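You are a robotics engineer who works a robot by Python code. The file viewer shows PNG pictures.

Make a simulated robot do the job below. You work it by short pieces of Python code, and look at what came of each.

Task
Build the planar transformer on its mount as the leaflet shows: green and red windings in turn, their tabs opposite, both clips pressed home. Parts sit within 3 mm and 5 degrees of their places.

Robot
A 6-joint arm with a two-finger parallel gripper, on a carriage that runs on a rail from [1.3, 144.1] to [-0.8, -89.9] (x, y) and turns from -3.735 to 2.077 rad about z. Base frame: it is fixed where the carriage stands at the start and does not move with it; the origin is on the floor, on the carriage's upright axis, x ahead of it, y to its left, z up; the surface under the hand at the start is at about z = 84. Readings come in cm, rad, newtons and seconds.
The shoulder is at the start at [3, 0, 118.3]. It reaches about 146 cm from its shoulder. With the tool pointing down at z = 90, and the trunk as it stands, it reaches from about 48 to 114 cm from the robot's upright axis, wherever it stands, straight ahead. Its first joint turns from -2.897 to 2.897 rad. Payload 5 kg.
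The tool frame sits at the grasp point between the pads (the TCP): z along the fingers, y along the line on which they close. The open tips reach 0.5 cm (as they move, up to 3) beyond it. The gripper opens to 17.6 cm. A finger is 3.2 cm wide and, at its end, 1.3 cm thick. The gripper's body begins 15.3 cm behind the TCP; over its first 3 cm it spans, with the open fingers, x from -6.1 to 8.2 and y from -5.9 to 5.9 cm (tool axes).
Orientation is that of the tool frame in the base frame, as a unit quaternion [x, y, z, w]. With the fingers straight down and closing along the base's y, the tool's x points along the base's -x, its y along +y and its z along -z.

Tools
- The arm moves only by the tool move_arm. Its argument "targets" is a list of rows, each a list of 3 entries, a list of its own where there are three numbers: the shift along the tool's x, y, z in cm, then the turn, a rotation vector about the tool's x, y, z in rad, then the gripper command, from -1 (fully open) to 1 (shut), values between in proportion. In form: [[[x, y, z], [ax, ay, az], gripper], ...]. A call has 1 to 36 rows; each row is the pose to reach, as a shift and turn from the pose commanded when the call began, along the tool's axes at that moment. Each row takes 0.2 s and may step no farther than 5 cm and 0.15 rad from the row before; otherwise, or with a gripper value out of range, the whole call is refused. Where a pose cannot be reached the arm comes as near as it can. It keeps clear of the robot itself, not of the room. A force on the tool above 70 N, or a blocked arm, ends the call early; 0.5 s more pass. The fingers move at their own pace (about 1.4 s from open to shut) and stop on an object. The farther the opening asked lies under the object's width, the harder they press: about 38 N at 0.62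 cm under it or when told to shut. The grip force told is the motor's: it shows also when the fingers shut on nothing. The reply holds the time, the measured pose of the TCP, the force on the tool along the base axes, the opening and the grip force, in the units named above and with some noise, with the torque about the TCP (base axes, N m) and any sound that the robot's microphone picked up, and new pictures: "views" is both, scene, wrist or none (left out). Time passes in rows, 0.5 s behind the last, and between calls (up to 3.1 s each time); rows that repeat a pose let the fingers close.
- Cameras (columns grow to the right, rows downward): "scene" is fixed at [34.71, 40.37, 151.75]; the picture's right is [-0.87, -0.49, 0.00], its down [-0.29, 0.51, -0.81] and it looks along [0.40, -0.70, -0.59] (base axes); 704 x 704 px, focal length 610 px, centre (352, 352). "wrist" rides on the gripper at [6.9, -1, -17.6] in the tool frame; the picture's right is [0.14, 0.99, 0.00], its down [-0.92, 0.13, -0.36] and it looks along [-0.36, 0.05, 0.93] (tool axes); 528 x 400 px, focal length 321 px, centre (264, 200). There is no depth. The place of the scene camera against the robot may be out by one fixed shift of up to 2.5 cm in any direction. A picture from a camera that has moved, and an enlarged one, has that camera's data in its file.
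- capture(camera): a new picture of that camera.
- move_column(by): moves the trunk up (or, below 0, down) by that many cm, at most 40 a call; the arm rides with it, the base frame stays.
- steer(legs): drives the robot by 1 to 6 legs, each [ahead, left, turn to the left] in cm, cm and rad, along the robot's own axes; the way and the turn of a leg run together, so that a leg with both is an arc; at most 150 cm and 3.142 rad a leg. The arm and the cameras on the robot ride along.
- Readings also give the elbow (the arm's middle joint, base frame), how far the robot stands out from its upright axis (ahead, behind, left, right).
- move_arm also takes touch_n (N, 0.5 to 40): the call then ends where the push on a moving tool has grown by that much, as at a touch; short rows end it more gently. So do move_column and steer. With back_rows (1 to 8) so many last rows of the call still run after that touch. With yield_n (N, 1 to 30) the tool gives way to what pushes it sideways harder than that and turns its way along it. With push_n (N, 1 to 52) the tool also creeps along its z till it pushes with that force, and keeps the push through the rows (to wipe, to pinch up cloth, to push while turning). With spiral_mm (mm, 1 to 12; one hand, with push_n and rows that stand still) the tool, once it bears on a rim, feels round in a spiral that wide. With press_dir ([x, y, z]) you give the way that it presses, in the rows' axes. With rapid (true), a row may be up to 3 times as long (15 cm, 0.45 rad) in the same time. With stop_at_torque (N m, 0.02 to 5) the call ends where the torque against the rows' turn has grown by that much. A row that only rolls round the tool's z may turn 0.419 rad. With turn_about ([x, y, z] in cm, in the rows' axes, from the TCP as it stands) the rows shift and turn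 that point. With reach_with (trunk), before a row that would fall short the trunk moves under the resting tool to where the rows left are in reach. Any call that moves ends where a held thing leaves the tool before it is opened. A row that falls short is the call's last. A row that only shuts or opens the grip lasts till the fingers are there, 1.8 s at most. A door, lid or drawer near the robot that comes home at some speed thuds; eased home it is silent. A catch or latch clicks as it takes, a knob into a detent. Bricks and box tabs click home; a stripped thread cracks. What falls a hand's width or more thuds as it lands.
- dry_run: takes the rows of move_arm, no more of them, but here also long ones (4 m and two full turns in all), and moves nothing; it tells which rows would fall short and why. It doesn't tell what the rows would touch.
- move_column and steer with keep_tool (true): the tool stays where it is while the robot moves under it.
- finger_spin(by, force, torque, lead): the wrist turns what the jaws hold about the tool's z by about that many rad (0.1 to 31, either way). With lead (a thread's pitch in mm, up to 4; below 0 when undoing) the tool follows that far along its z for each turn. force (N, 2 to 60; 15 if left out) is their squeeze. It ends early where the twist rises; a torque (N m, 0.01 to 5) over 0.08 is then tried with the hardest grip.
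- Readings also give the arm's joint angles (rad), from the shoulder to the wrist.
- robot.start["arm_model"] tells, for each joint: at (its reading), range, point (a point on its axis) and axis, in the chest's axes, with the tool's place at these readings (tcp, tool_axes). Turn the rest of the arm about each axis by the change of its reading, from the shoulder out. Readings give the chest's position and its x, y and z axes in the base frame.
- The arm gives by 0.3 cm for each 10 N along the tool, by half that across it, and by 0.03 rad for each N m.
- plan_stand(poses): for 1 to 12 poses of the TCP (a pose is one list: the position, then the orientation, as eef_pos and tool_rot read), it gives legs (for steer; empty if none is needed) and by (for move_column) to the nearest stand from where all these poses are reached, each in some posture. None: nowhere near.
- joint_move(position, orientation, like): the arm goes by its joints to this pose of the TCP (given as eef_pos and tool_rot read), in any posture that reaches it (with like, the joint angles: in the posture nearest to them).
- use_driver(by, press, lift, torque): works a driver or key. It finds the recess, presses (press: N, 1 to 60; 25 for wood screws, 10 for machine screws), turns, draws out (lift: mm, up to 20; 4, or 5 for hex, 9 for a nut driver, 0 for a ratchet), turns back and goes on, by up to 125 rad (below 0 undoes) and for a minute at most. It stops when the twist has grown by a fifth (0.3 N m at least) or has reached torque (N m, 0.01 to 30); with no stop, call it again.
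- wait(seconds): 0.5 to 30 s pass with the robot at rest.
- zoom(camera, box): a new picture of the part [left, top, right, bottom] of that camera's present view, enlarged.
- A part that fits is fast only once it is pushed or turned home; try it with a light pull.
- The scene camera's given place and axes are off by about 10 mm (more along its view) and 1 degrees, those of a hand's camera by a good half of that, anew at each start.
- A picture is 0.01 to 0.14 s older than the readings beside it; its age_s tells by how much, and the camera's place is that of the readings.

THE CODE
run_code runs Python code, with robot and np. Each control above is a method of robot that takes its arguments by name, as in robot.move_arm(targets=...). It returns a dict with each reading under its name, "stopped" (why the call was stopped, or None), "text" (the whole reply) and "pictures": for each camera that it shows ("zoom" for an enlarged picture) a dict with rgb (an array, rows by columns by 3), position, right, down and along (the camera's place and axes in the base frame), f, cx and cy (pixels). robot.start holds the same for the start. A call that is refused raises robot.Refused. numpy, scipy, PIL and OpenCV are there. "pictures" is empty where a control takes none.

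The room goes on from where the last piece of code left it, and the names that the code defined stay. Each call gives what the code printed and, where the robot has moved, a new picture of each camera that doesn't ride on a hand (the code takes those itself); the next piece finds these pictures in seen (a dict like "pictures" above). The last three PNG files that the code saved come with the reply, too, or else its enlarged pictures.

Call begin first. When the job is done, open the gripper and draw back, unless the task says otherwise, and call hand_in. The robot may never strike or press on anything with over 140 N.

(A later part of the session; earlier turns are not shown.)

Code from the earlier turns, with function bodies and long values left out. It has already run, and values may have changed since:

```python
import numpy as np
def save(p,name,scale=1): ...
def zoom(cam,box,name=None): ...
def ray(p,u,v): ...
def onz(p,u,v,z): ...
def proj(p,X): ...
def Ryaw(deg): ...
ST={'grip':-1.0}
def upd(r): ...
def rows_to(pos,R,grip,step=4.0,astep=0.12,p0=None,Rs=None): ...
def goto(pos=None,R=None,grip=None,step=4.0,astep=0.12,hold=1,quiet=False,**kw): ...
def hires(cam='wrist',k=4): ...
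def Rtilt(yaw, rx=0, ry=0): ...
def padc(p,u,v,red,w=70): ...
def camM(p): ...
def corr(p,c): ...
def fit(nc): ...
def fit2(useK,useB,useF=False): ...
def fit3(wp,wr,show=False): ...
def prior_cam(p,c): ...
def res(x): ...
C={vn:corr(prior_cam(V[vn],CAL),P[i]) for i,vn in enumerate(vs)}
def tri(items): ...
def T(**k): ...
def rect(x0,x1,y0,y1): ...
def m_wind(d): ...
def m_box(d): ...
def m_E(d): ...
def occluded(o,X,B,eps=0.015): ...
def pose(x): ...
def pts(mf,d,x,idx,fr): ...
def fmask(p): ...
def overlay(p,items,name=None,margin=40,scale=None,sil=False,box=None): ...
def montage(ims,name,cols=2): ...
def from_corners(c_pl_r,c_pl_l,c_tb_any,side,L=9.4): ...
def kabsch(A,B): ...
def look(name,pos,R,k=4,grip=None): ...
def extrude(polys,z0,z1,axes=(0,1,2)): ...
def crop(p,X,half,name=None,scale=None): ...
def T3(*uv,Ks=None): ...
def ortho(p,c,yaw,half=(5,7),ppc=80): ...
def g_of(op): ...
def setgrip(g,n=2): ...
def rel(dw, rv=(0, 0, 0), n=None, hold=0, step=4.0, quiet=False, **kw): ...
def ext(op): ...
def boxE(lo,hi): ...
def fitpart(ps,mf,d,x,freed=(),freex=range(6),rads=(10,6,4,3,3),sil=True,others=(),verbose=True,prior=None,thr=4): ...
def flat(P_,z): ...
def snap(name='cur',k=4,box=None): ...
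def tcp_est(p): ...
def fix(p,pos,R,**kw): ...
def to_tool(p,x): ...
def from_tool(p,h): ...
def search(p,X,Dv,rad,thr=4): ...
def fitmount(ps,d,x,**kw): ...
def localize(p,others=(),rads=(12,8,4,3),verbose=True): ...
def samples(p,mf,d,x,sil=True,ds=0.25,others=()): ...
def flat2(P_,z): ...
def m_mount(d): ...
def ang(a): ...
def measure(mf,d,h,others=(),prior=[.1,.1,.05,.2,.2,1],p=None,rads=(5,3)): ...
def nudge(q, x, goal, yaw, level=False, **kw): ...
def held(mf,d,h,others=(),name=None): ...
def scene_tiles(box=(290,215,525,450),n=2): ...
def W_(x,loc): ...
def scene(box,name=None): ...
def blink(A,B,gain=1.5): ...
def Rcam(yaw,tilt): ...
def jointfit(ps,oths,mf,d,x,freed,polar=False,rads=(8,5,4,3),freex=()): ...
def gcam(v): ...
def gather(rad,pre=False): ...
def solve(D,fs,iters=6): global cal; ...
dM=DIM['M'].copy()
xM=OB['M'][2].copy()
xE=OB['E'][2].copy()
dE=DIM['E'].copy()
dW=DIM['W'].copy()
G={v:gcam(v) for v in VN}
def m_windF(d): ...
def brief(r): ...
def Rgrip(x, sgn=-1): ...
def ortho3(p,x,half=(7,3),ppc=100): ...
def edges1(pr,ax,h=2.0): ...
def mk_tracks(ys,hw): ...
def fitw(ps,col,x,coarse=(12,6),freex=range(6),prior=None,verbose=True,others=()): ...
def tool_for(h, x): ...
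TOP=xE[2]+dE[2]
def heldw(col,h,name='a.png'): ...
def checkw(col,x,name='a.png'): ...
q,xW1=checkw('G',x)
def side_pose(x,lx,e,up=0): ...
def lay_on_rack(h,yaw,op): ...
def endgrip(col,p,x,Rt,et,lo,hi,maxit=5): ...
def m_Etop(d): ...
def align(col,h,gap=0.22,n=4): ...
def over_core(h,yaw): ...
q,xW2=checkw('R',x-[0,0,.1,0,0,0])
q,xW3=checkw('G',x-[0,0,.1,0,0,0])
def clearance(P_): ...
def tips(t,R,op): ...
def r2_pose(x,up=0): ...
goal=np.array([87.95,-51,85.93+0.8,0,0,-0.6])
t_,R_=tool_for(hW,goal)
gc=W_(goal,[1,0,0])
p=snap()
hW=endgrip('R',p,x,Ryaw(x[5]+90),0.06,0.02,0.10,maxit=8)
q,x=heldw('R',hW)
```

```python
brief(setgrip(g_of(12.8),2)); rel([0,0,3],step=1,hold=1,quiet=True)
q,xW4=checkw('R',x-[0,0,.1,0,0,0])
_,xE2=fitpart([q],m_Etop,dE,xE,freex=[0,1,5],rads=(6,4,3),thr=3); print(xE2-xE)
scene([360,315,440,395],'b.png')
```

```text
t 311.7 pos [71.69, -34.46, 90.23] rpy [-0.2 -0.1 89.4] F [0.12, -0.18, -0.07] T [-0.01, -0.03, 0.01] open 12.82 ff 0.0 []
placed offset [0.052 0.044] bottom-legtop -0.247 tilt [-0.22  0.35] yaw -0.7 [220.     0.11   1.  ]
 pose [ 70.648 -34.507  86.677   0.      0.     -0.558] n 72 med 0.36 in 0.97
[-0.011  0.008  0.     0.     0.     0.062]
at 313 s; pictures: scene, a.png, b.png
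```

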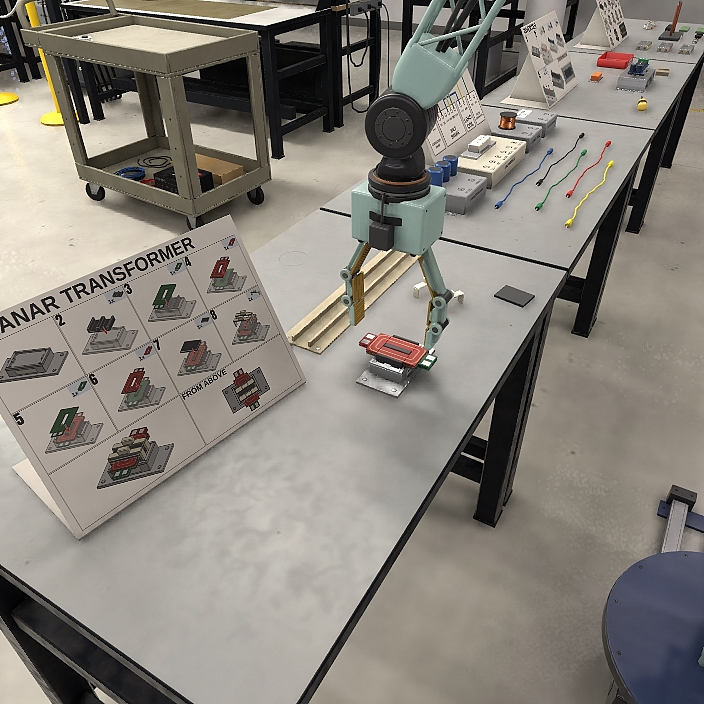

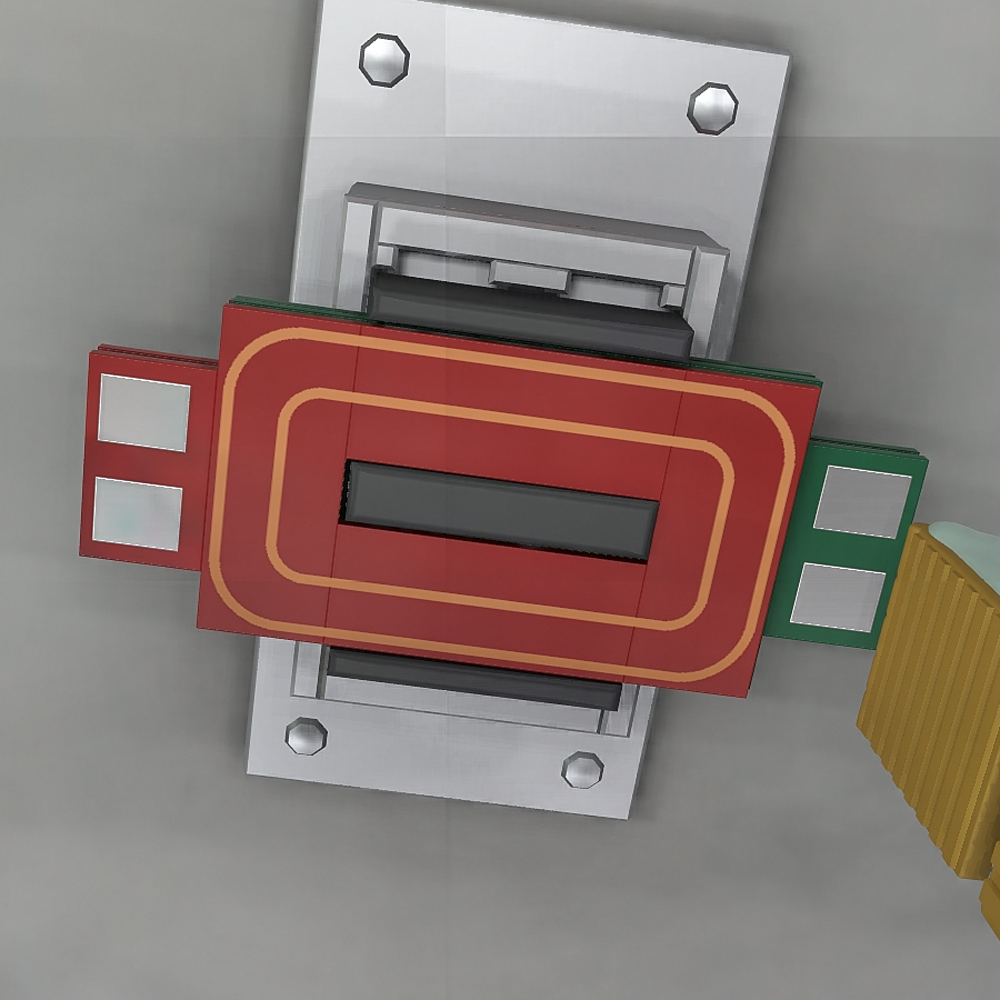

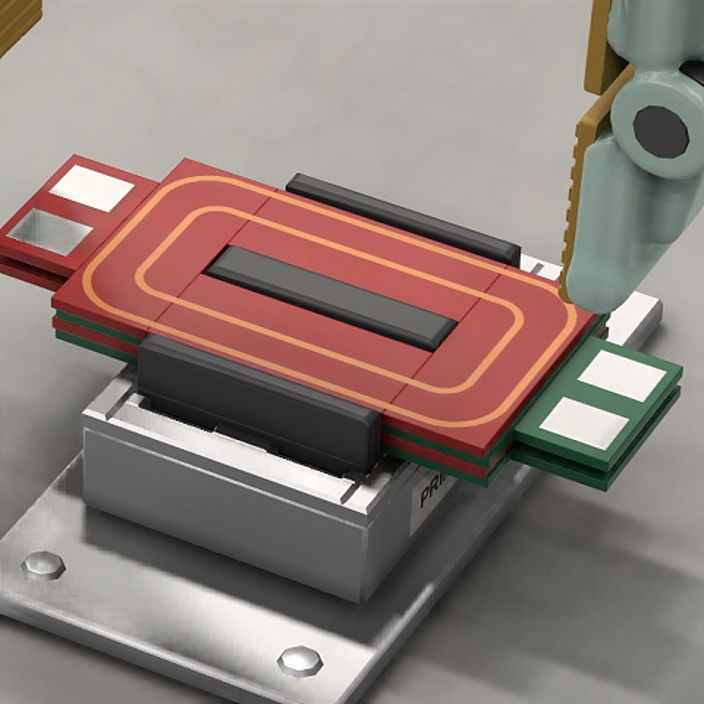

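```python
xE[[0,1]]=(xE[[0,1]]+xE2[[0,1]])/2; xE[5]=-0.6
oth=[(m_E,dE,xE),(m_wind,dW,xW1),(m_wind,dW,xW2),(m_wind,dW,xW3),(m_wind,dW,xW4)]
rel([0,0,3],quiet=True)
xI=np.array([60.12,-66.7,84.47,0,0,-9.9]); dI=np.array([6.58,4.99,0.47])
goto([xI[0],xI[1],95],Ryaw(-9.9),grip=g_of(6.6),quiet=True); goto([xI[0],xI[1],89.2],Ryaw(-9.9),step=2,hold=1)
p=snap(); _,x=fitpart([p],m_box,dI,xI,freex=[0,1,2,5],rads=(12,8,4,3),prior=[1,1,.05,1,1,3]); overlay(p,[(m_box,dI,x)],'a.png',margin=150)
```

```text
t 318.7 pos [60.01, -66.8, 89.25] rpy [-0.   0.1 -9.8] F [-0.3, -0.8, 0.3] T [-0.03, 0.05, -0.02] open 6.64 ff 0.1 []
 pose [ 60.025 -66.762  84.469   0.      0.    -10.03 ] n 92 med 0.06 in 1.0
at 319 s; pictures: scene, a.png
```

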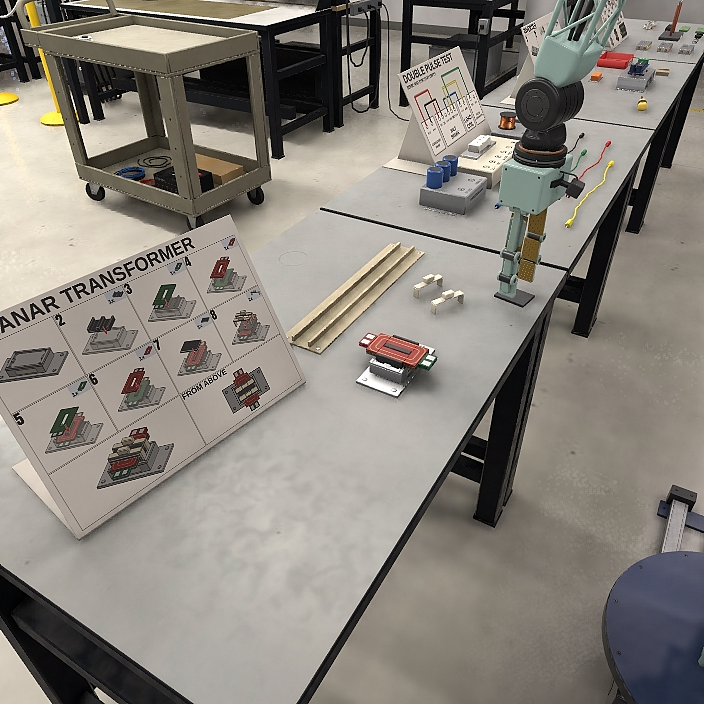

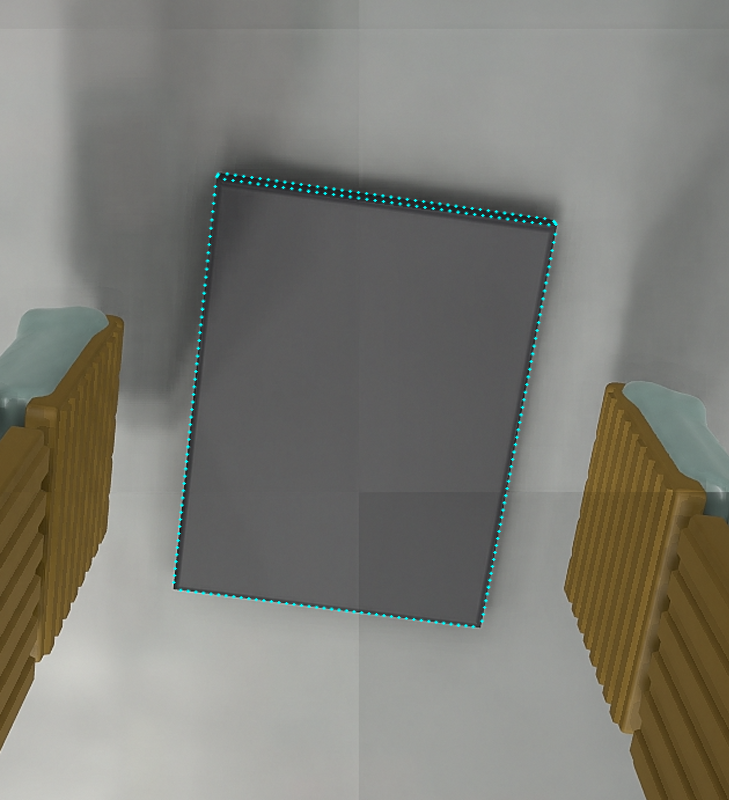

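```python
fix(p,[x[0],x[1],87.6],Ryaw(x[5]),step=0.5,hold=1,touch_n=3)
rel([0,0,-1.1],n=12,touch_n=2.5)
rel([0,0,0.08],n=1,hold=1,quiet=True)
p=snap(); _,x=fitpart([p],m_box,dI,x,freex=[0,1,2,5],rads=(12,8,4,3),prior=[1,1,.05,1,1,3]); h=to_tool(p,x); print(h[1],'e',ext(5)-h[1][2]-0.47)
assert np.abs(h[1][:2]).max()<0.3
r=setgrip(g_of(4.6),4); brief(r)
if r['finger_force']>12: rel([0,0,2],step=0.5,hold=1)
p=snap(); _,x=fitpart([p],m_box,dI,from_tool(p,h),freex=[0,1,2,5],rads=(12,8,4,3),prior=[1,1,.1,1,1,3]); hI=to_tool(p,x); print(hI[1],'e',ext(5)-hI[1][2]-0.47)
overlay(p,[(m_box,dI,x)],'a.png',margin=150)
```

```text
t 320.6 pos [60.14, -66.83, 87.6] rpy [-0.   0.1 -9.8] F [0.1, -0.2, -0.3] T [0.0, 0.02, 0.01] open 6.64 ff 0.0 []
t 322.9 pos [60.02, -66.62, 87.0] rpy [-0.   0.1 -9.8] F [-0.1, -0.1, -0.6] T [-0.02, 0.01, -0.01] open 6.64 ff 0.1 ['stopped in row 9: the force on the tool changed by as much as was asked; the commanded pose now lies on the ro']
 pose [ 60.101 -66.768  84.524   0.      0.    -10.051] n 92 med 0.07 in 1.0
[-0.009  0.01   2.508] e -0.008285704477464018
t 325.5 pos [60.09, -66.7, 87.13] rpy [-0.1  0.2 -9.8] F [-0.05, -0.37, 0.57] T [-0.03, 0.08, 0.03] open 5.0 ff 21.1 []
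t 326.6 pos [60.14, -66.74, 88.89] rpy [-0.4  0.3 -9.9] F [-0.5, 0.7, -1.1] T [0.04, 0.0, -0.01] open 5.0 ff 20.9 []
 pose [ 60.169 -66.709  86.361  -0.304   0.273  -9.984] n 65 med 0.21 in 0.98
[-0.04   0.013  2.492] e 0.007009884939252364
at 327 s; pictures: scene, a.png
```

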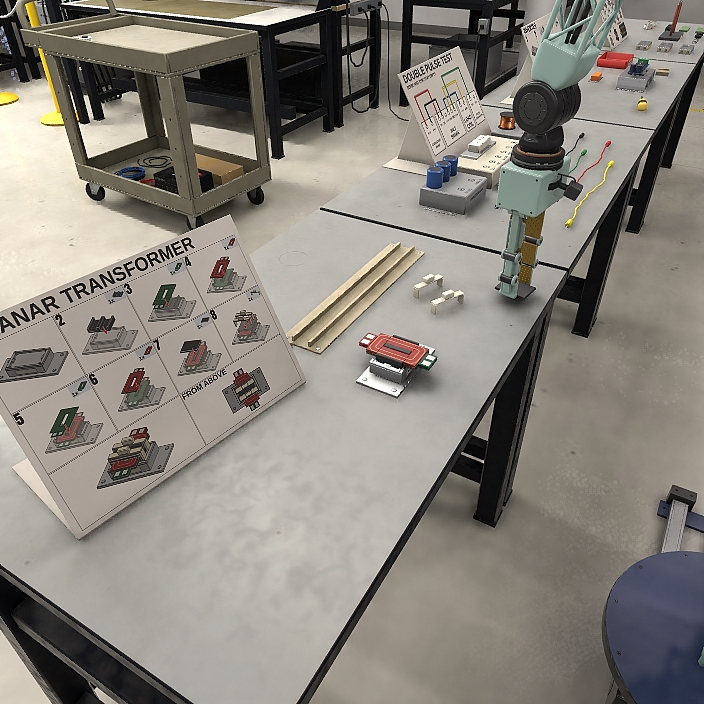

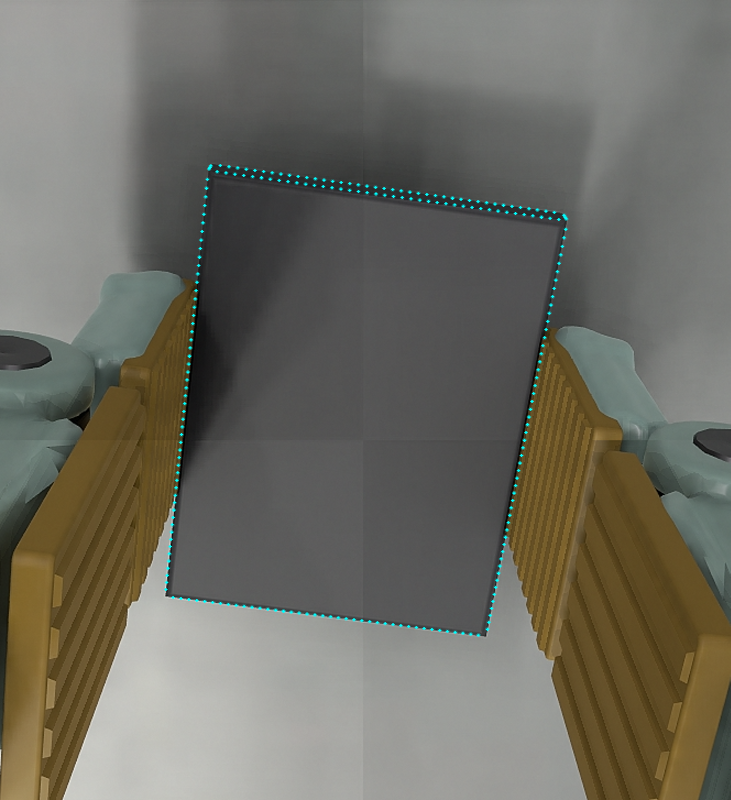

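```python
rel([0,0,5],step=1.5,quiet=True)
goal=np.array([xE[0],xE[1],TOP+0.47+0.8,0,0,xE[5]+90]); t_,R_=tool_for(hI,goal)
goto(t_+[0,0,2.5],R_,step=2.5,astep=0.08,quiet=True); goto(t_,R_,step=1,hold=1)
def heldI(name='a.png'):
    p=snap(); x=from_tool(p,hI); q=localize(p,others=oth+[(m_box,dI,x)],rads=(8,6,4,3),verbose=False); qq=ST['q']; x=from_tool(q,hI)
    _,x2=fitpart([q],m_box,dI,x,freex=[0,1,5],rads=(4,3),prior=[.1,.1,.1,1,1,1],verbose=False)
    print('offset',(x[:2]-xE[:2]).round(3),'bottom-legtop',round(x[2]-0.47-TOP,3),'tilt',x[3:5].round(2),'yaw',round(x[5]-xE[5]-90,2),'refit',(x2-x)[[0,1,5]].round(2),np.round(qq,2),'F',ST['r']['mean force'])
    overlay(q,[(m_box,dI,x),(m_mount,dM,xM),(m_E,dE,xE)],name,margin=30,scale=1.0,sil=True); return q,x
q,x=heldI(); cum=np.zeros(2); M=[]
for i in range(4):
    dz=TOP+0.2+0.47-x[2]; dyaw=-(x[5]-xE[5]-90); rv=np.radians([0,0,dyaw if abs(dyaw)>0.3 else 0])
    M.append(x[:2]-xE[:2]-cum); off=np.mean(M[1:] if len(M)>2 else M,0)+cum
    if i>=2 and np.abs(off).max()<0.03 and abs(dz)<0.12: break
    rel(np.r_[-off,dz if abs(dz)>0.1 else 0],rv,step=0.3,hold=1,quiet=True); cum=cum-off; q,x=heldI()
```

```text
t 334.4 pos [70.56, -34.74, 91.88] rpy [-0.2  0.6 90.2] F [-0.5, 0.4, -0.7] T [0.01, 0.01, -0.02] open 5.0 ff 21.3 []
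offset [-0.012 -0.149] bottom-legtop 0.838 tilt [-0.23  0.47] yaw 0.65 refit [ 0.  -0.  -0.1] [314.     0.27   1.  ] F [0.23, -0.1, -1.04]
offset [-0.021  0.046] bottom-legtop 0.234 tilt [-0.13  0.42] yaw -0.37 refit [ 0.   -0.   -0.02] [314.     0.33   1.  ] F [-0.02, 0.17, -1.11]
offset [-0.016  0.049] bottom-legtop 0.22 tilt [-0.2   0.43] yaw 0.11 refit [ 0.   -0.   -0.04] [315.    0.3   1. ] F [0.13, 0.15, -0.62]
offset [-0.052 -0.088] bottom-legtop 0.281 tilt [-0.18  0.43] yaw 0.12 refit [-0.    0.   -0.01] [339.     0.19   1.  ] F [0.23, 0.23, -0.99]
at 338 s; pictures: scene, a.png
```

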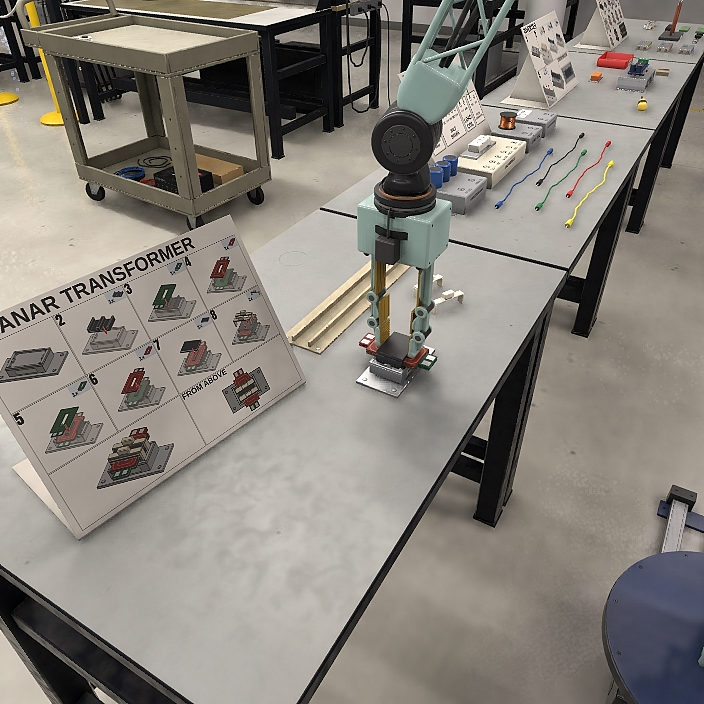

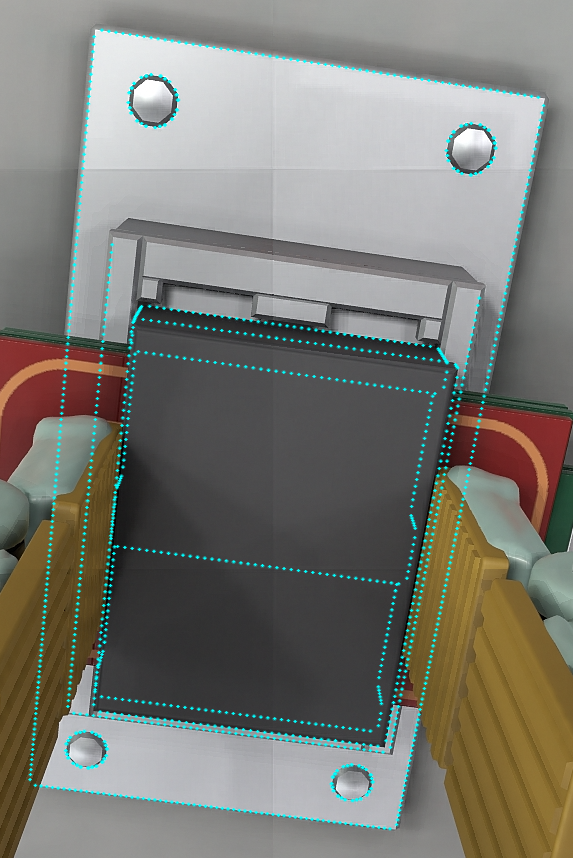

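```python
rel([0.015,0.02,0],n=1,quiet=True)
for i in range(5):
    rel([0,0,-0.7],n=9,touch_n=3); q,x=heldI()
    off=x[:2]-xE[:2]
    if np.abs(off).max()<0.04: break
    rel([0,0,0.2],n=1,quiet=True); rel([*(-0.6*off),0],n=1,quiet=True)
scene([360,315,440,395],'b.png')
```

```text
t 339.6 pos [70.55, -34.47, 91.28] rpy [-0.3  0.5 89.7] F [-1.3, 0.0, 0.1] T [0.02, -0.02, -0.03] open 5.0 ff 21.3 ['stopped in row 2: the force on the tool changed by as much as was asked; the commanded pose now lies on the ro']
offset [-0.045 -0.081] bottom-legtop 0.217 tilt [-0.23  0.43] yaw 0.12 refit [-0.   -0.   -0.01] [338.     0.21   1.  ] F [-0.02, 0.32, 0.0]
t 342.5 pos [70.53, -34.39, 91.27] rpy [-0.2  0.6 89.7] F [-0.6, 0.7, -0.4] T [0.0, -0.03, 0.02] open 5.0 ff 21.4 ['stopped in row 4: the force on the tool changed by as much as was asked; the commanded pose now lies on the ro']
offset [-0.004  0.064] bottom-legtop 0.219 tilt [-0.21  0.46] yaw 0.12 refit [ 0.   -0.    0.03] [315.     0.27   0.99] F [0.45, -0.07, 0.17]
t 345.4 pos [70.67, -34.47, 91.27] rpy [-0.3  0.5 89.7] F [-0.3, -0.8, -0.9] T [0.02, 0.02, 0.0] open 5.0 ff 22.0 ['stopped in row 5: the force on the tool changed by as much as was asked; the commanded pose now lies on the ro']
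offset [ 0.042 -0.012] bottom-legtop 0.212 tilt [-0.18  0.37] yaw 0.12 refit [-0.   -0.01 -0.01] [333.    0.3   1. ] F [-0.46, -0.07, -0.04]
t 348.3 pos [70.63, -34.39, 91.27] rpy [-0.2  0.6 89.7] F [0.4, -0.2, 0.2] T [0.0, -0.04, 0.0] open 5.0 ff 21.7 ['stopped in row 6: the force on the tool changed by as much as was asked; the commanded pose now lies on the ro']
offset [0.023 0.032] bottom-legtop 0.213 tilt [-0.16  0.37] yaw 0.13 refit [ 0.   -0.   -0.01] [315.     0.35   1.  ] F [-0.13, 0.42, -0.09]
at 349 s; pictures: scene, a.png, b.png
```

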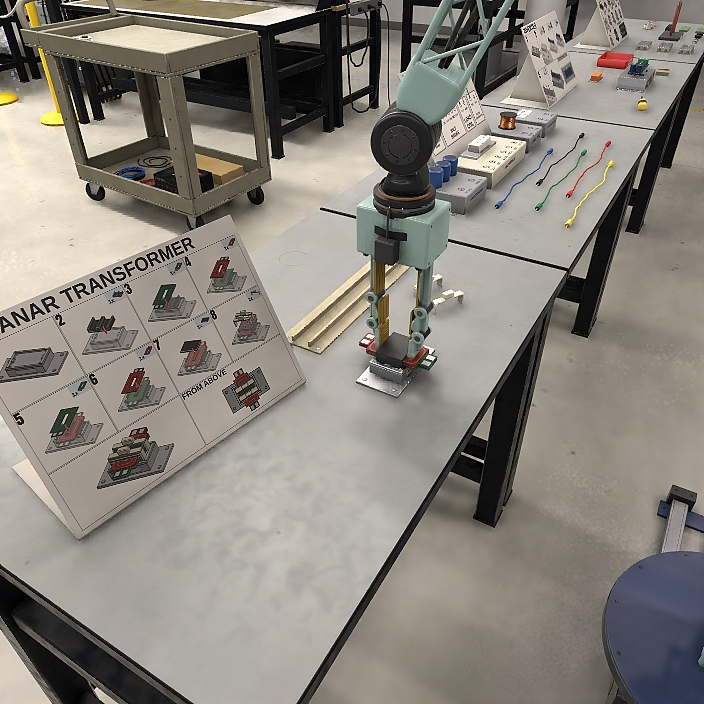

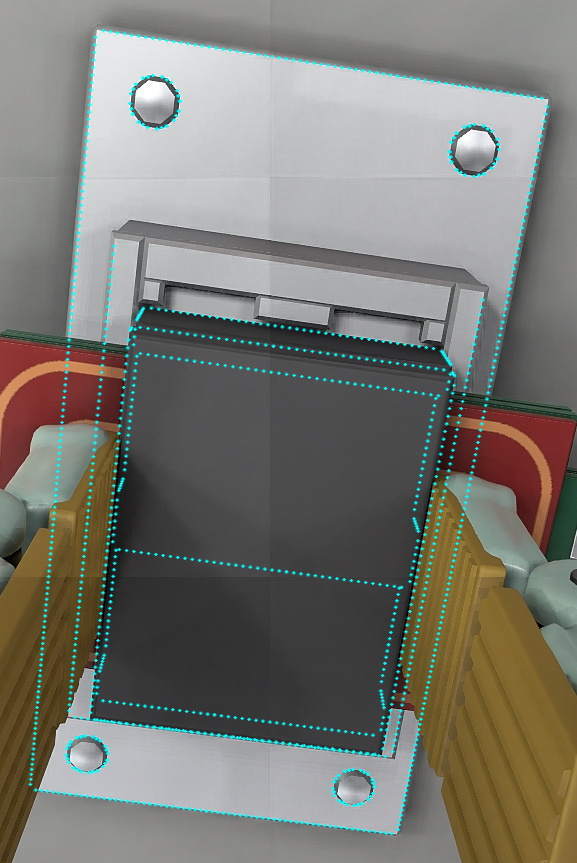

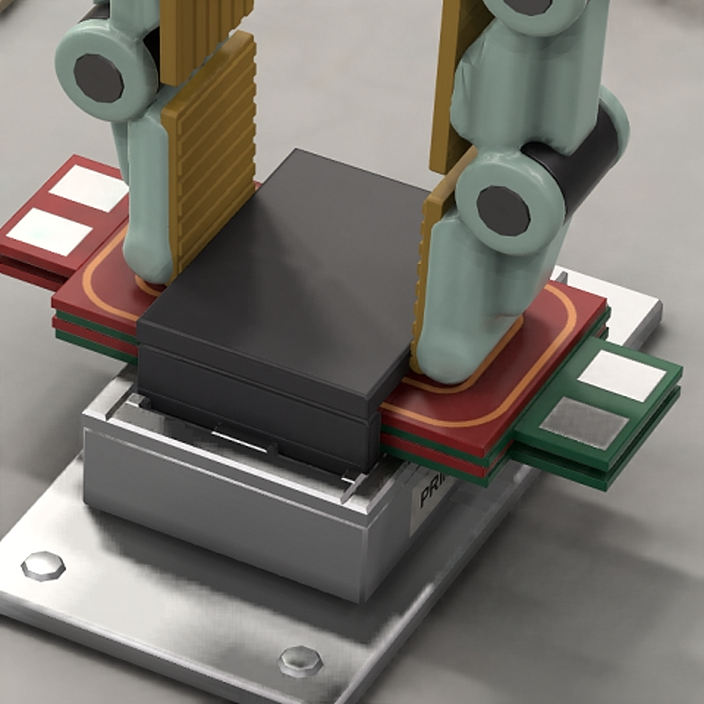

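```python
xIp=x.copy()
brief(setgrip(g_of(6.4),2)); rel([0,0,3],step=0.7,hold=1,quiet=True); setgrip(g_of(13),1)
p=snap(); q=localize(p,others=oth+[(m_box,dI,xIp)],rads=(8,6,4,3),verbose=False); overlay(q,[(m_box,dI,xIp)],'a.png',margin=120,sil=True)
scene([365,325,425,385],'b.png')
oth=oth+[(m_box,dI,xIp)]
rel([0,0,3],quiet=True)
```

```text
t 349.8 pos [70.64, -34.4, 91.27] rpy [-0.2  0.6 89.7] F [0.14, -0.11, -0.01] T [0.03, 0.01, 0.04] open 6.41 ff 0.1 []
at 353 s; pictures: scene, a.png, b.png
```

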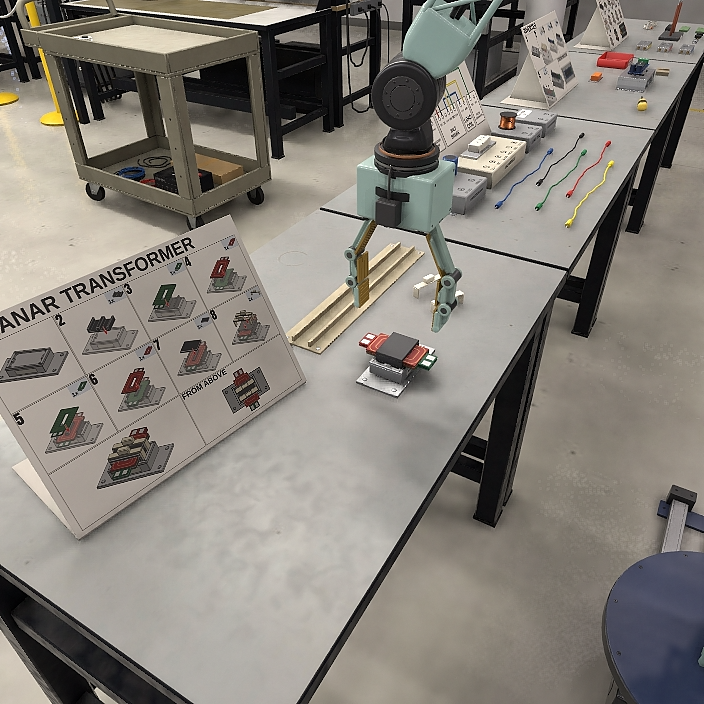

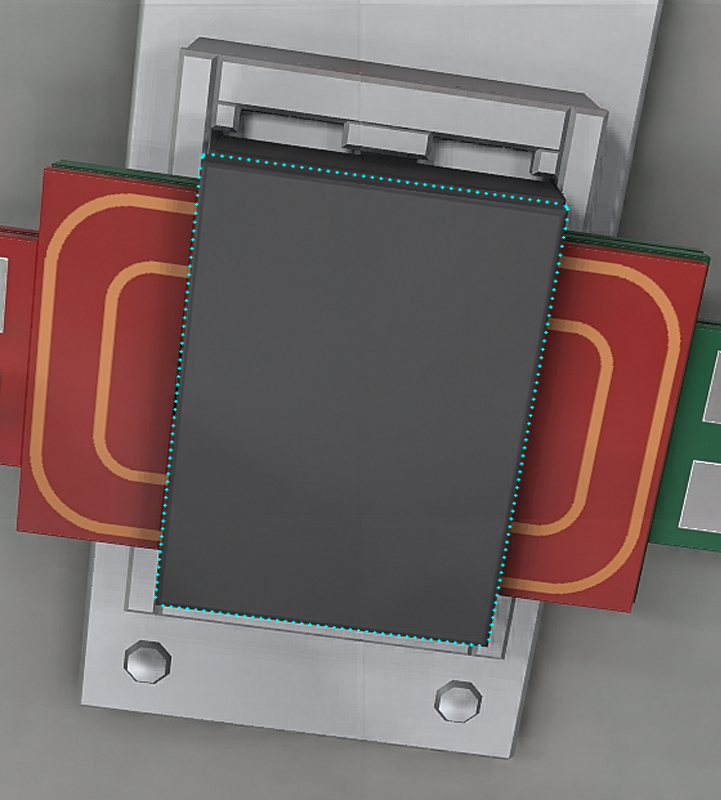

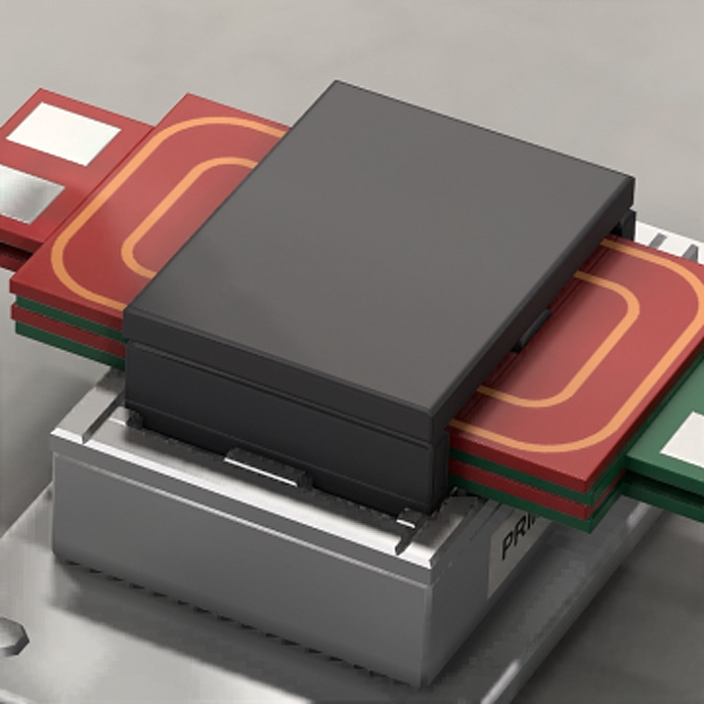

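```python
CC=[73.8,-60,85.8]
goto([73.8,-60,97],Ryaw(65),grip=-1,quiet=True)
look('c0',[73.8,-60,92],Ryaw(65)); KC0=crop(C['c0'],CC,480,'a.png')
look('c1',[73.8,-60,92],Ryaw(-25)); KC1=crop(C['c1'],CC,480,'b.png')
goto([74,-60,96],Ryaw(100),quiet=True)
R_=Rcam(150,40); print(robot.dry_run(targets=rows_to([77,-61.5,91],R_,-1,step=10,astep=.3))['text'])
look('c2',[77,-61.5,91],R_); KC2=crop(C['c2'],CC,480,'c.png')
```

```text
t 357.1 pos [73.68, -59.81, 92.09] rpy [ 0.1  0.2 65. ] F [0.14, 0.05, -0.02] T [-0.01, 0.02, -0.01] open 17.57 ff 0.1 []
t 361.0 pos [74.01, -60.19, 91.87] rpy [  0.1   0.1 -25. ] F [-0.38, 0.31, 0.22] T [0.0, 0.0, 0.03] open 17.57 ff 0.0 []
every row is in reach
t 368.4 pos [76.98, -61.58, 91.07] rpy [  0.3 -40.  149.8] F [-0.13, 0.19, -0.09] T [0.03, -0.02, 0.01] open 17.57 ff 0.0 []
at 368 s; pictures: scene, a.png, b.png, c.png
```

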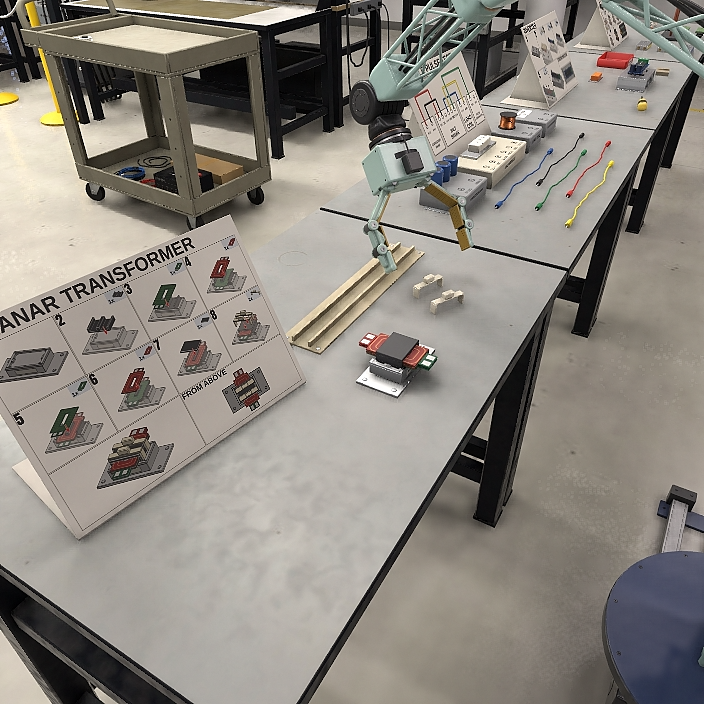

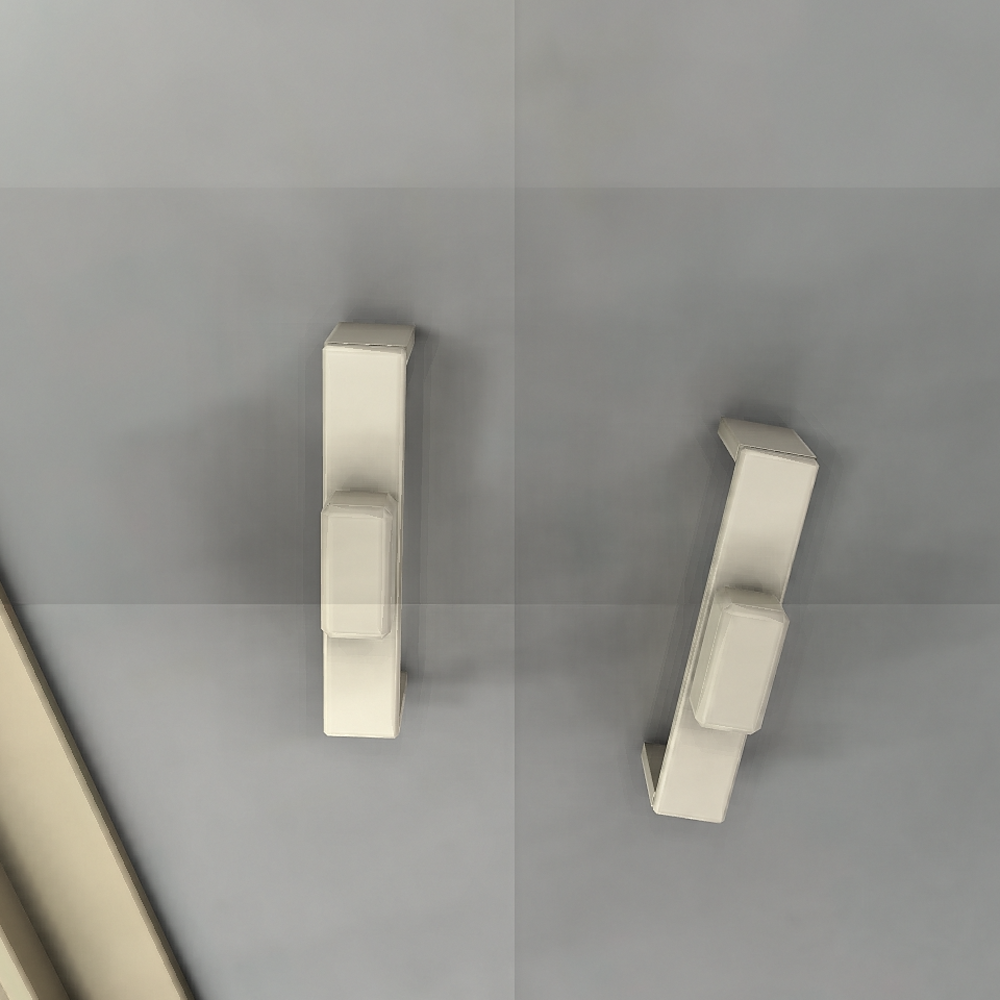

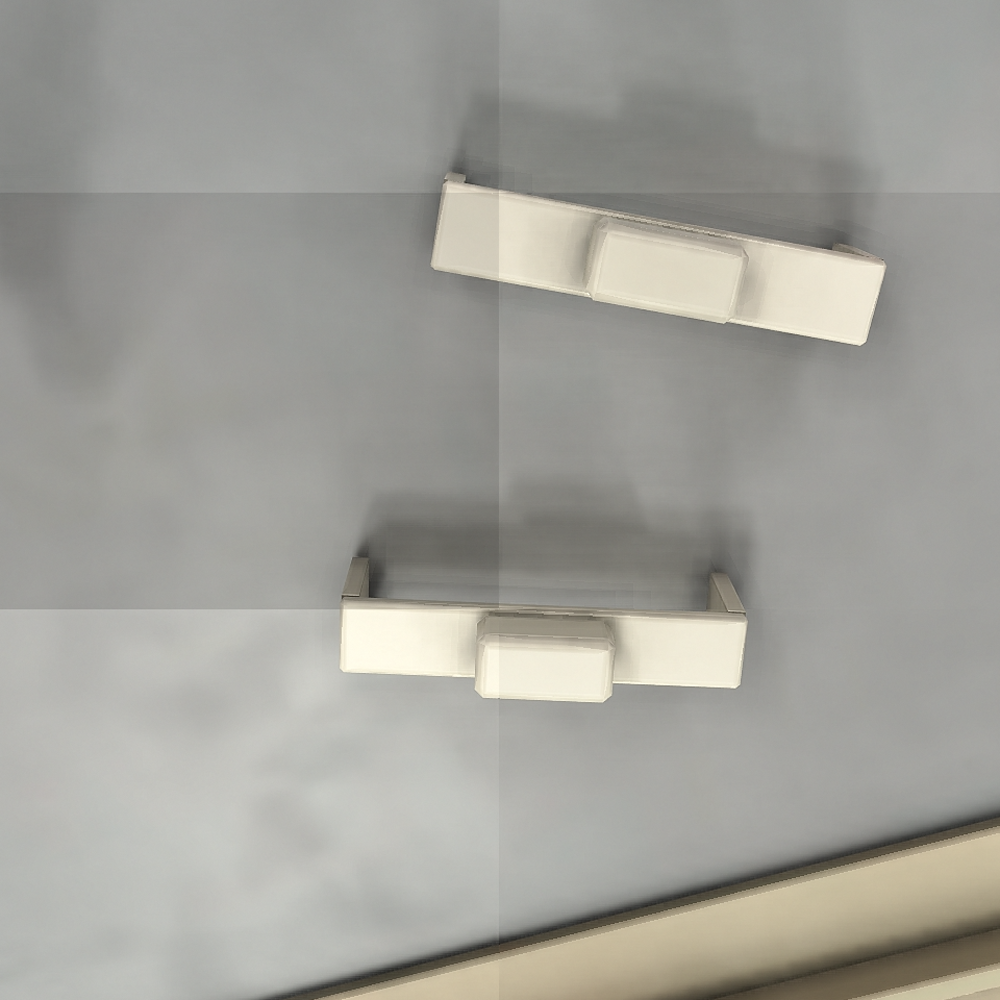

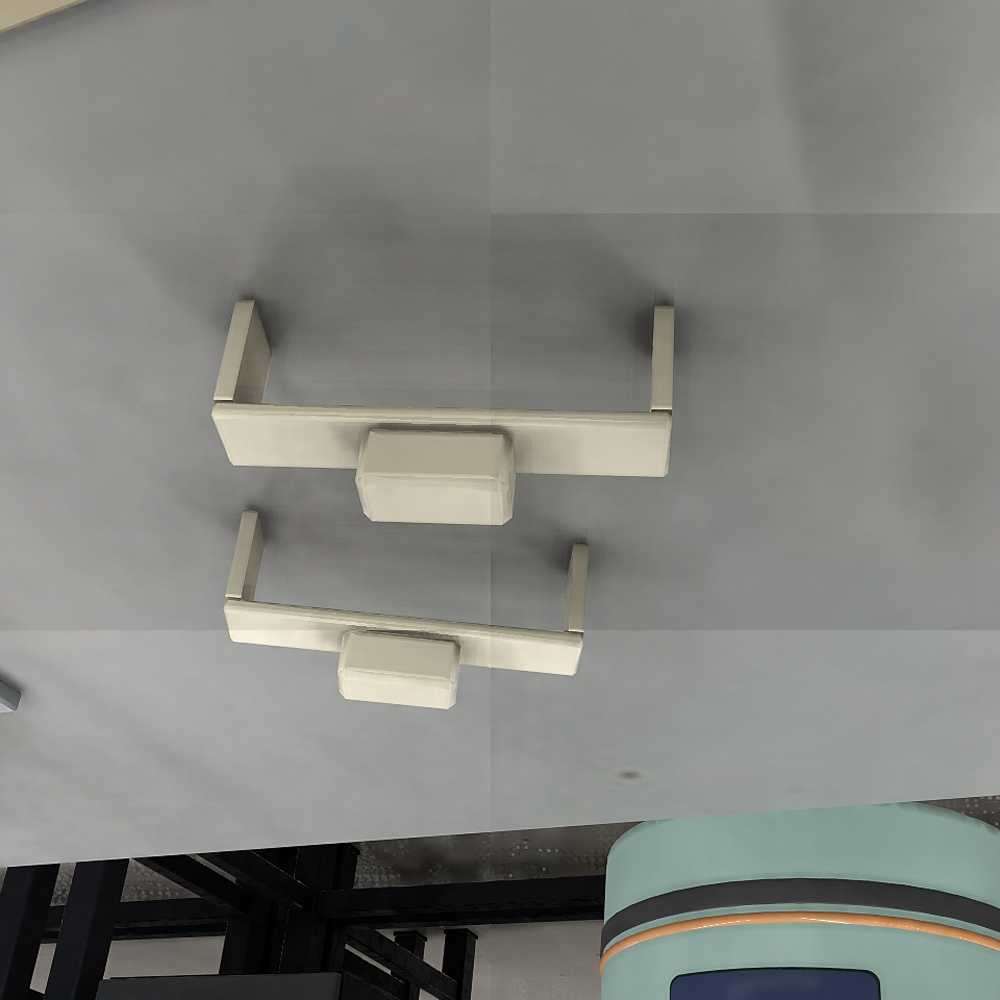

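```python
Ks=(KC0,KC1,KC2)
B1=T3((323,346),(341,671),(671,410),Ks=Ks); B2=T3((406,347),(342,599),(667,476),Ks=Ks); B3=T3((324,737),(741,688),(212,403),Ks=Ks); B4=T3((398,738),(747,614),(231,465),Ks=Ks)
A1=T3((740,448),(431,269),(583,635),Ks=Ks); A2=T3((819,459),(444,181),(574,675),Ks=Ks); A3=T3((654,814),(864,346),(224,601),Ks=Ks); A4=T3((722,823),(887,262),(231,641),Ks=Ks)
print(B1,B2,B3,B4,A1,A2,A3,A4,sep='\n')
print('knob',T3((357,575),(545,673),(436,500),Ks=Ks))
def m_clip(d):
    L,w,H,tb,tl,kl,kw,kh=d; l=L/2
    prof=[(-l,-H),(-l+tl,-H),(-l+tl,-tb),(l-tl,-tb),(l-tl,-H),(l,-H),(l,0),(-l,0)]
    B=[([-w/2,-l,-tb],[w/2,l,0]),([-w/2,-l,-H],[w/2,-l+tl,0]),([-w/2,l-tl,-H],[w/2,l,0]),([-kw/2,-kl/2,-.05],[kw/2,kl/2,kh])]
    K_=boxE([-kw/2,-kl/2,0],[kw/2,kl/2,kh])
    return extrude([prof],-w/2,w/2,(1,2,0))+[K_[i] for i in(0,2,4,6,8,9,10,11)],B
def cpose(a,b,c,d):
    P_=np.array([a[0],b[0],c[0],d[0]]); v=P_[2]+P_[3]-P_[0]-P_[1]; return np.r_[P_.mean(0),0,0,np.degrees(np.arctan2(-v[0],v[1]))]
xB=cpose(B1,B2,B3,B4); xA=cpose(A1,A2,A3,A4); print(xA,xB)
cv_=[C['c0'],C['c1'],C['c2'],G['s4'],G['s5'],G['s6']]
dC=[7.3,1.4,xB[2]-84,0.25,0.3,2.4,1.2,1.0]
dB,xB,_=jointfit(cv_,[[]]*6,m_clip,dC,xB,list(range(8)),rads=(8,5,4,3),freex=[0,1,2,5])
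dA,xA,csA=jointfit(cv_,[[]]*6,m_clip,dB,xA,list(range(8)),rads=(8,5,4,3),freex=[0,1,2,5])
montage([overlay(corr(cv_[i],csA[i]),[(m_clip,dA,xA),(m_clip,dB,xB)],sil=True) for i in(0,1,2,3)],'a.png')
```

```text
(array([ 75.852, -63.699,  86.263]), 0.093)
(array([ 74.482, -63.226,  86.434]), 0.076)
(array([ 78.312, -56.809,  86.326]), 0.145)
(array([ 76.933, -56.366,  86.442]), 0.066)
(array([ 69.518, -59.897,  86.282]), 0.096)
(array([ 68.27 , -59.285,  86.463]), 0.052)
(array([ 72.815, -53.378,  86.339]), 0.126)
(array([ 71.584, -52.805,  86.486]), 0.078)
knob (array([ 76.397, -60.049,  87.576]), 0.113)
[ 70.547 -56.341  86.393   0.      0.    -26.957] [ 76.395 -60.025  86.366   0.      0.    -19.653]
dims [7.286 1.394 2.374 0.181 0.31  2.343 1.191 1.103] pose [ 76.38  -60.039  86.464   0.      0.    -19.823] [(98, 0.24), (94, 0.22), (105, 0.29), (57, 0.34), (103, 0.19), (98, 0.17)]
[[-0.02, -0.04, 0.0], [-0.03, -0.01, -0.01], [-0.07, 0.0, 0.02], [0.0, 0.0, -0.01], [-0.01, 0.0, -0.01], [-0.01, 0.0, 0.0]]
dims [7.291 1.384 2.381 0.246 0.315 2.305 1.151 1.133] pose [ 70.532 -56.345  86.477   0.      0.    -27.076] [(97, 0.31), (90, 0.29), (108, 0.29), (98, 0.27), (92, 0.29), (97, 0.19)]
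[[-0.02, -0.04, 0.0], [-0.02, -0.03, 0.0], [-0.06, 0.02, 0.01], [0.0, 0.01, -0.02], [-0.01, 0.0, 0.0], [-0.01, 0.01, 0.01]]
at 368 s; pictures: a.png
```

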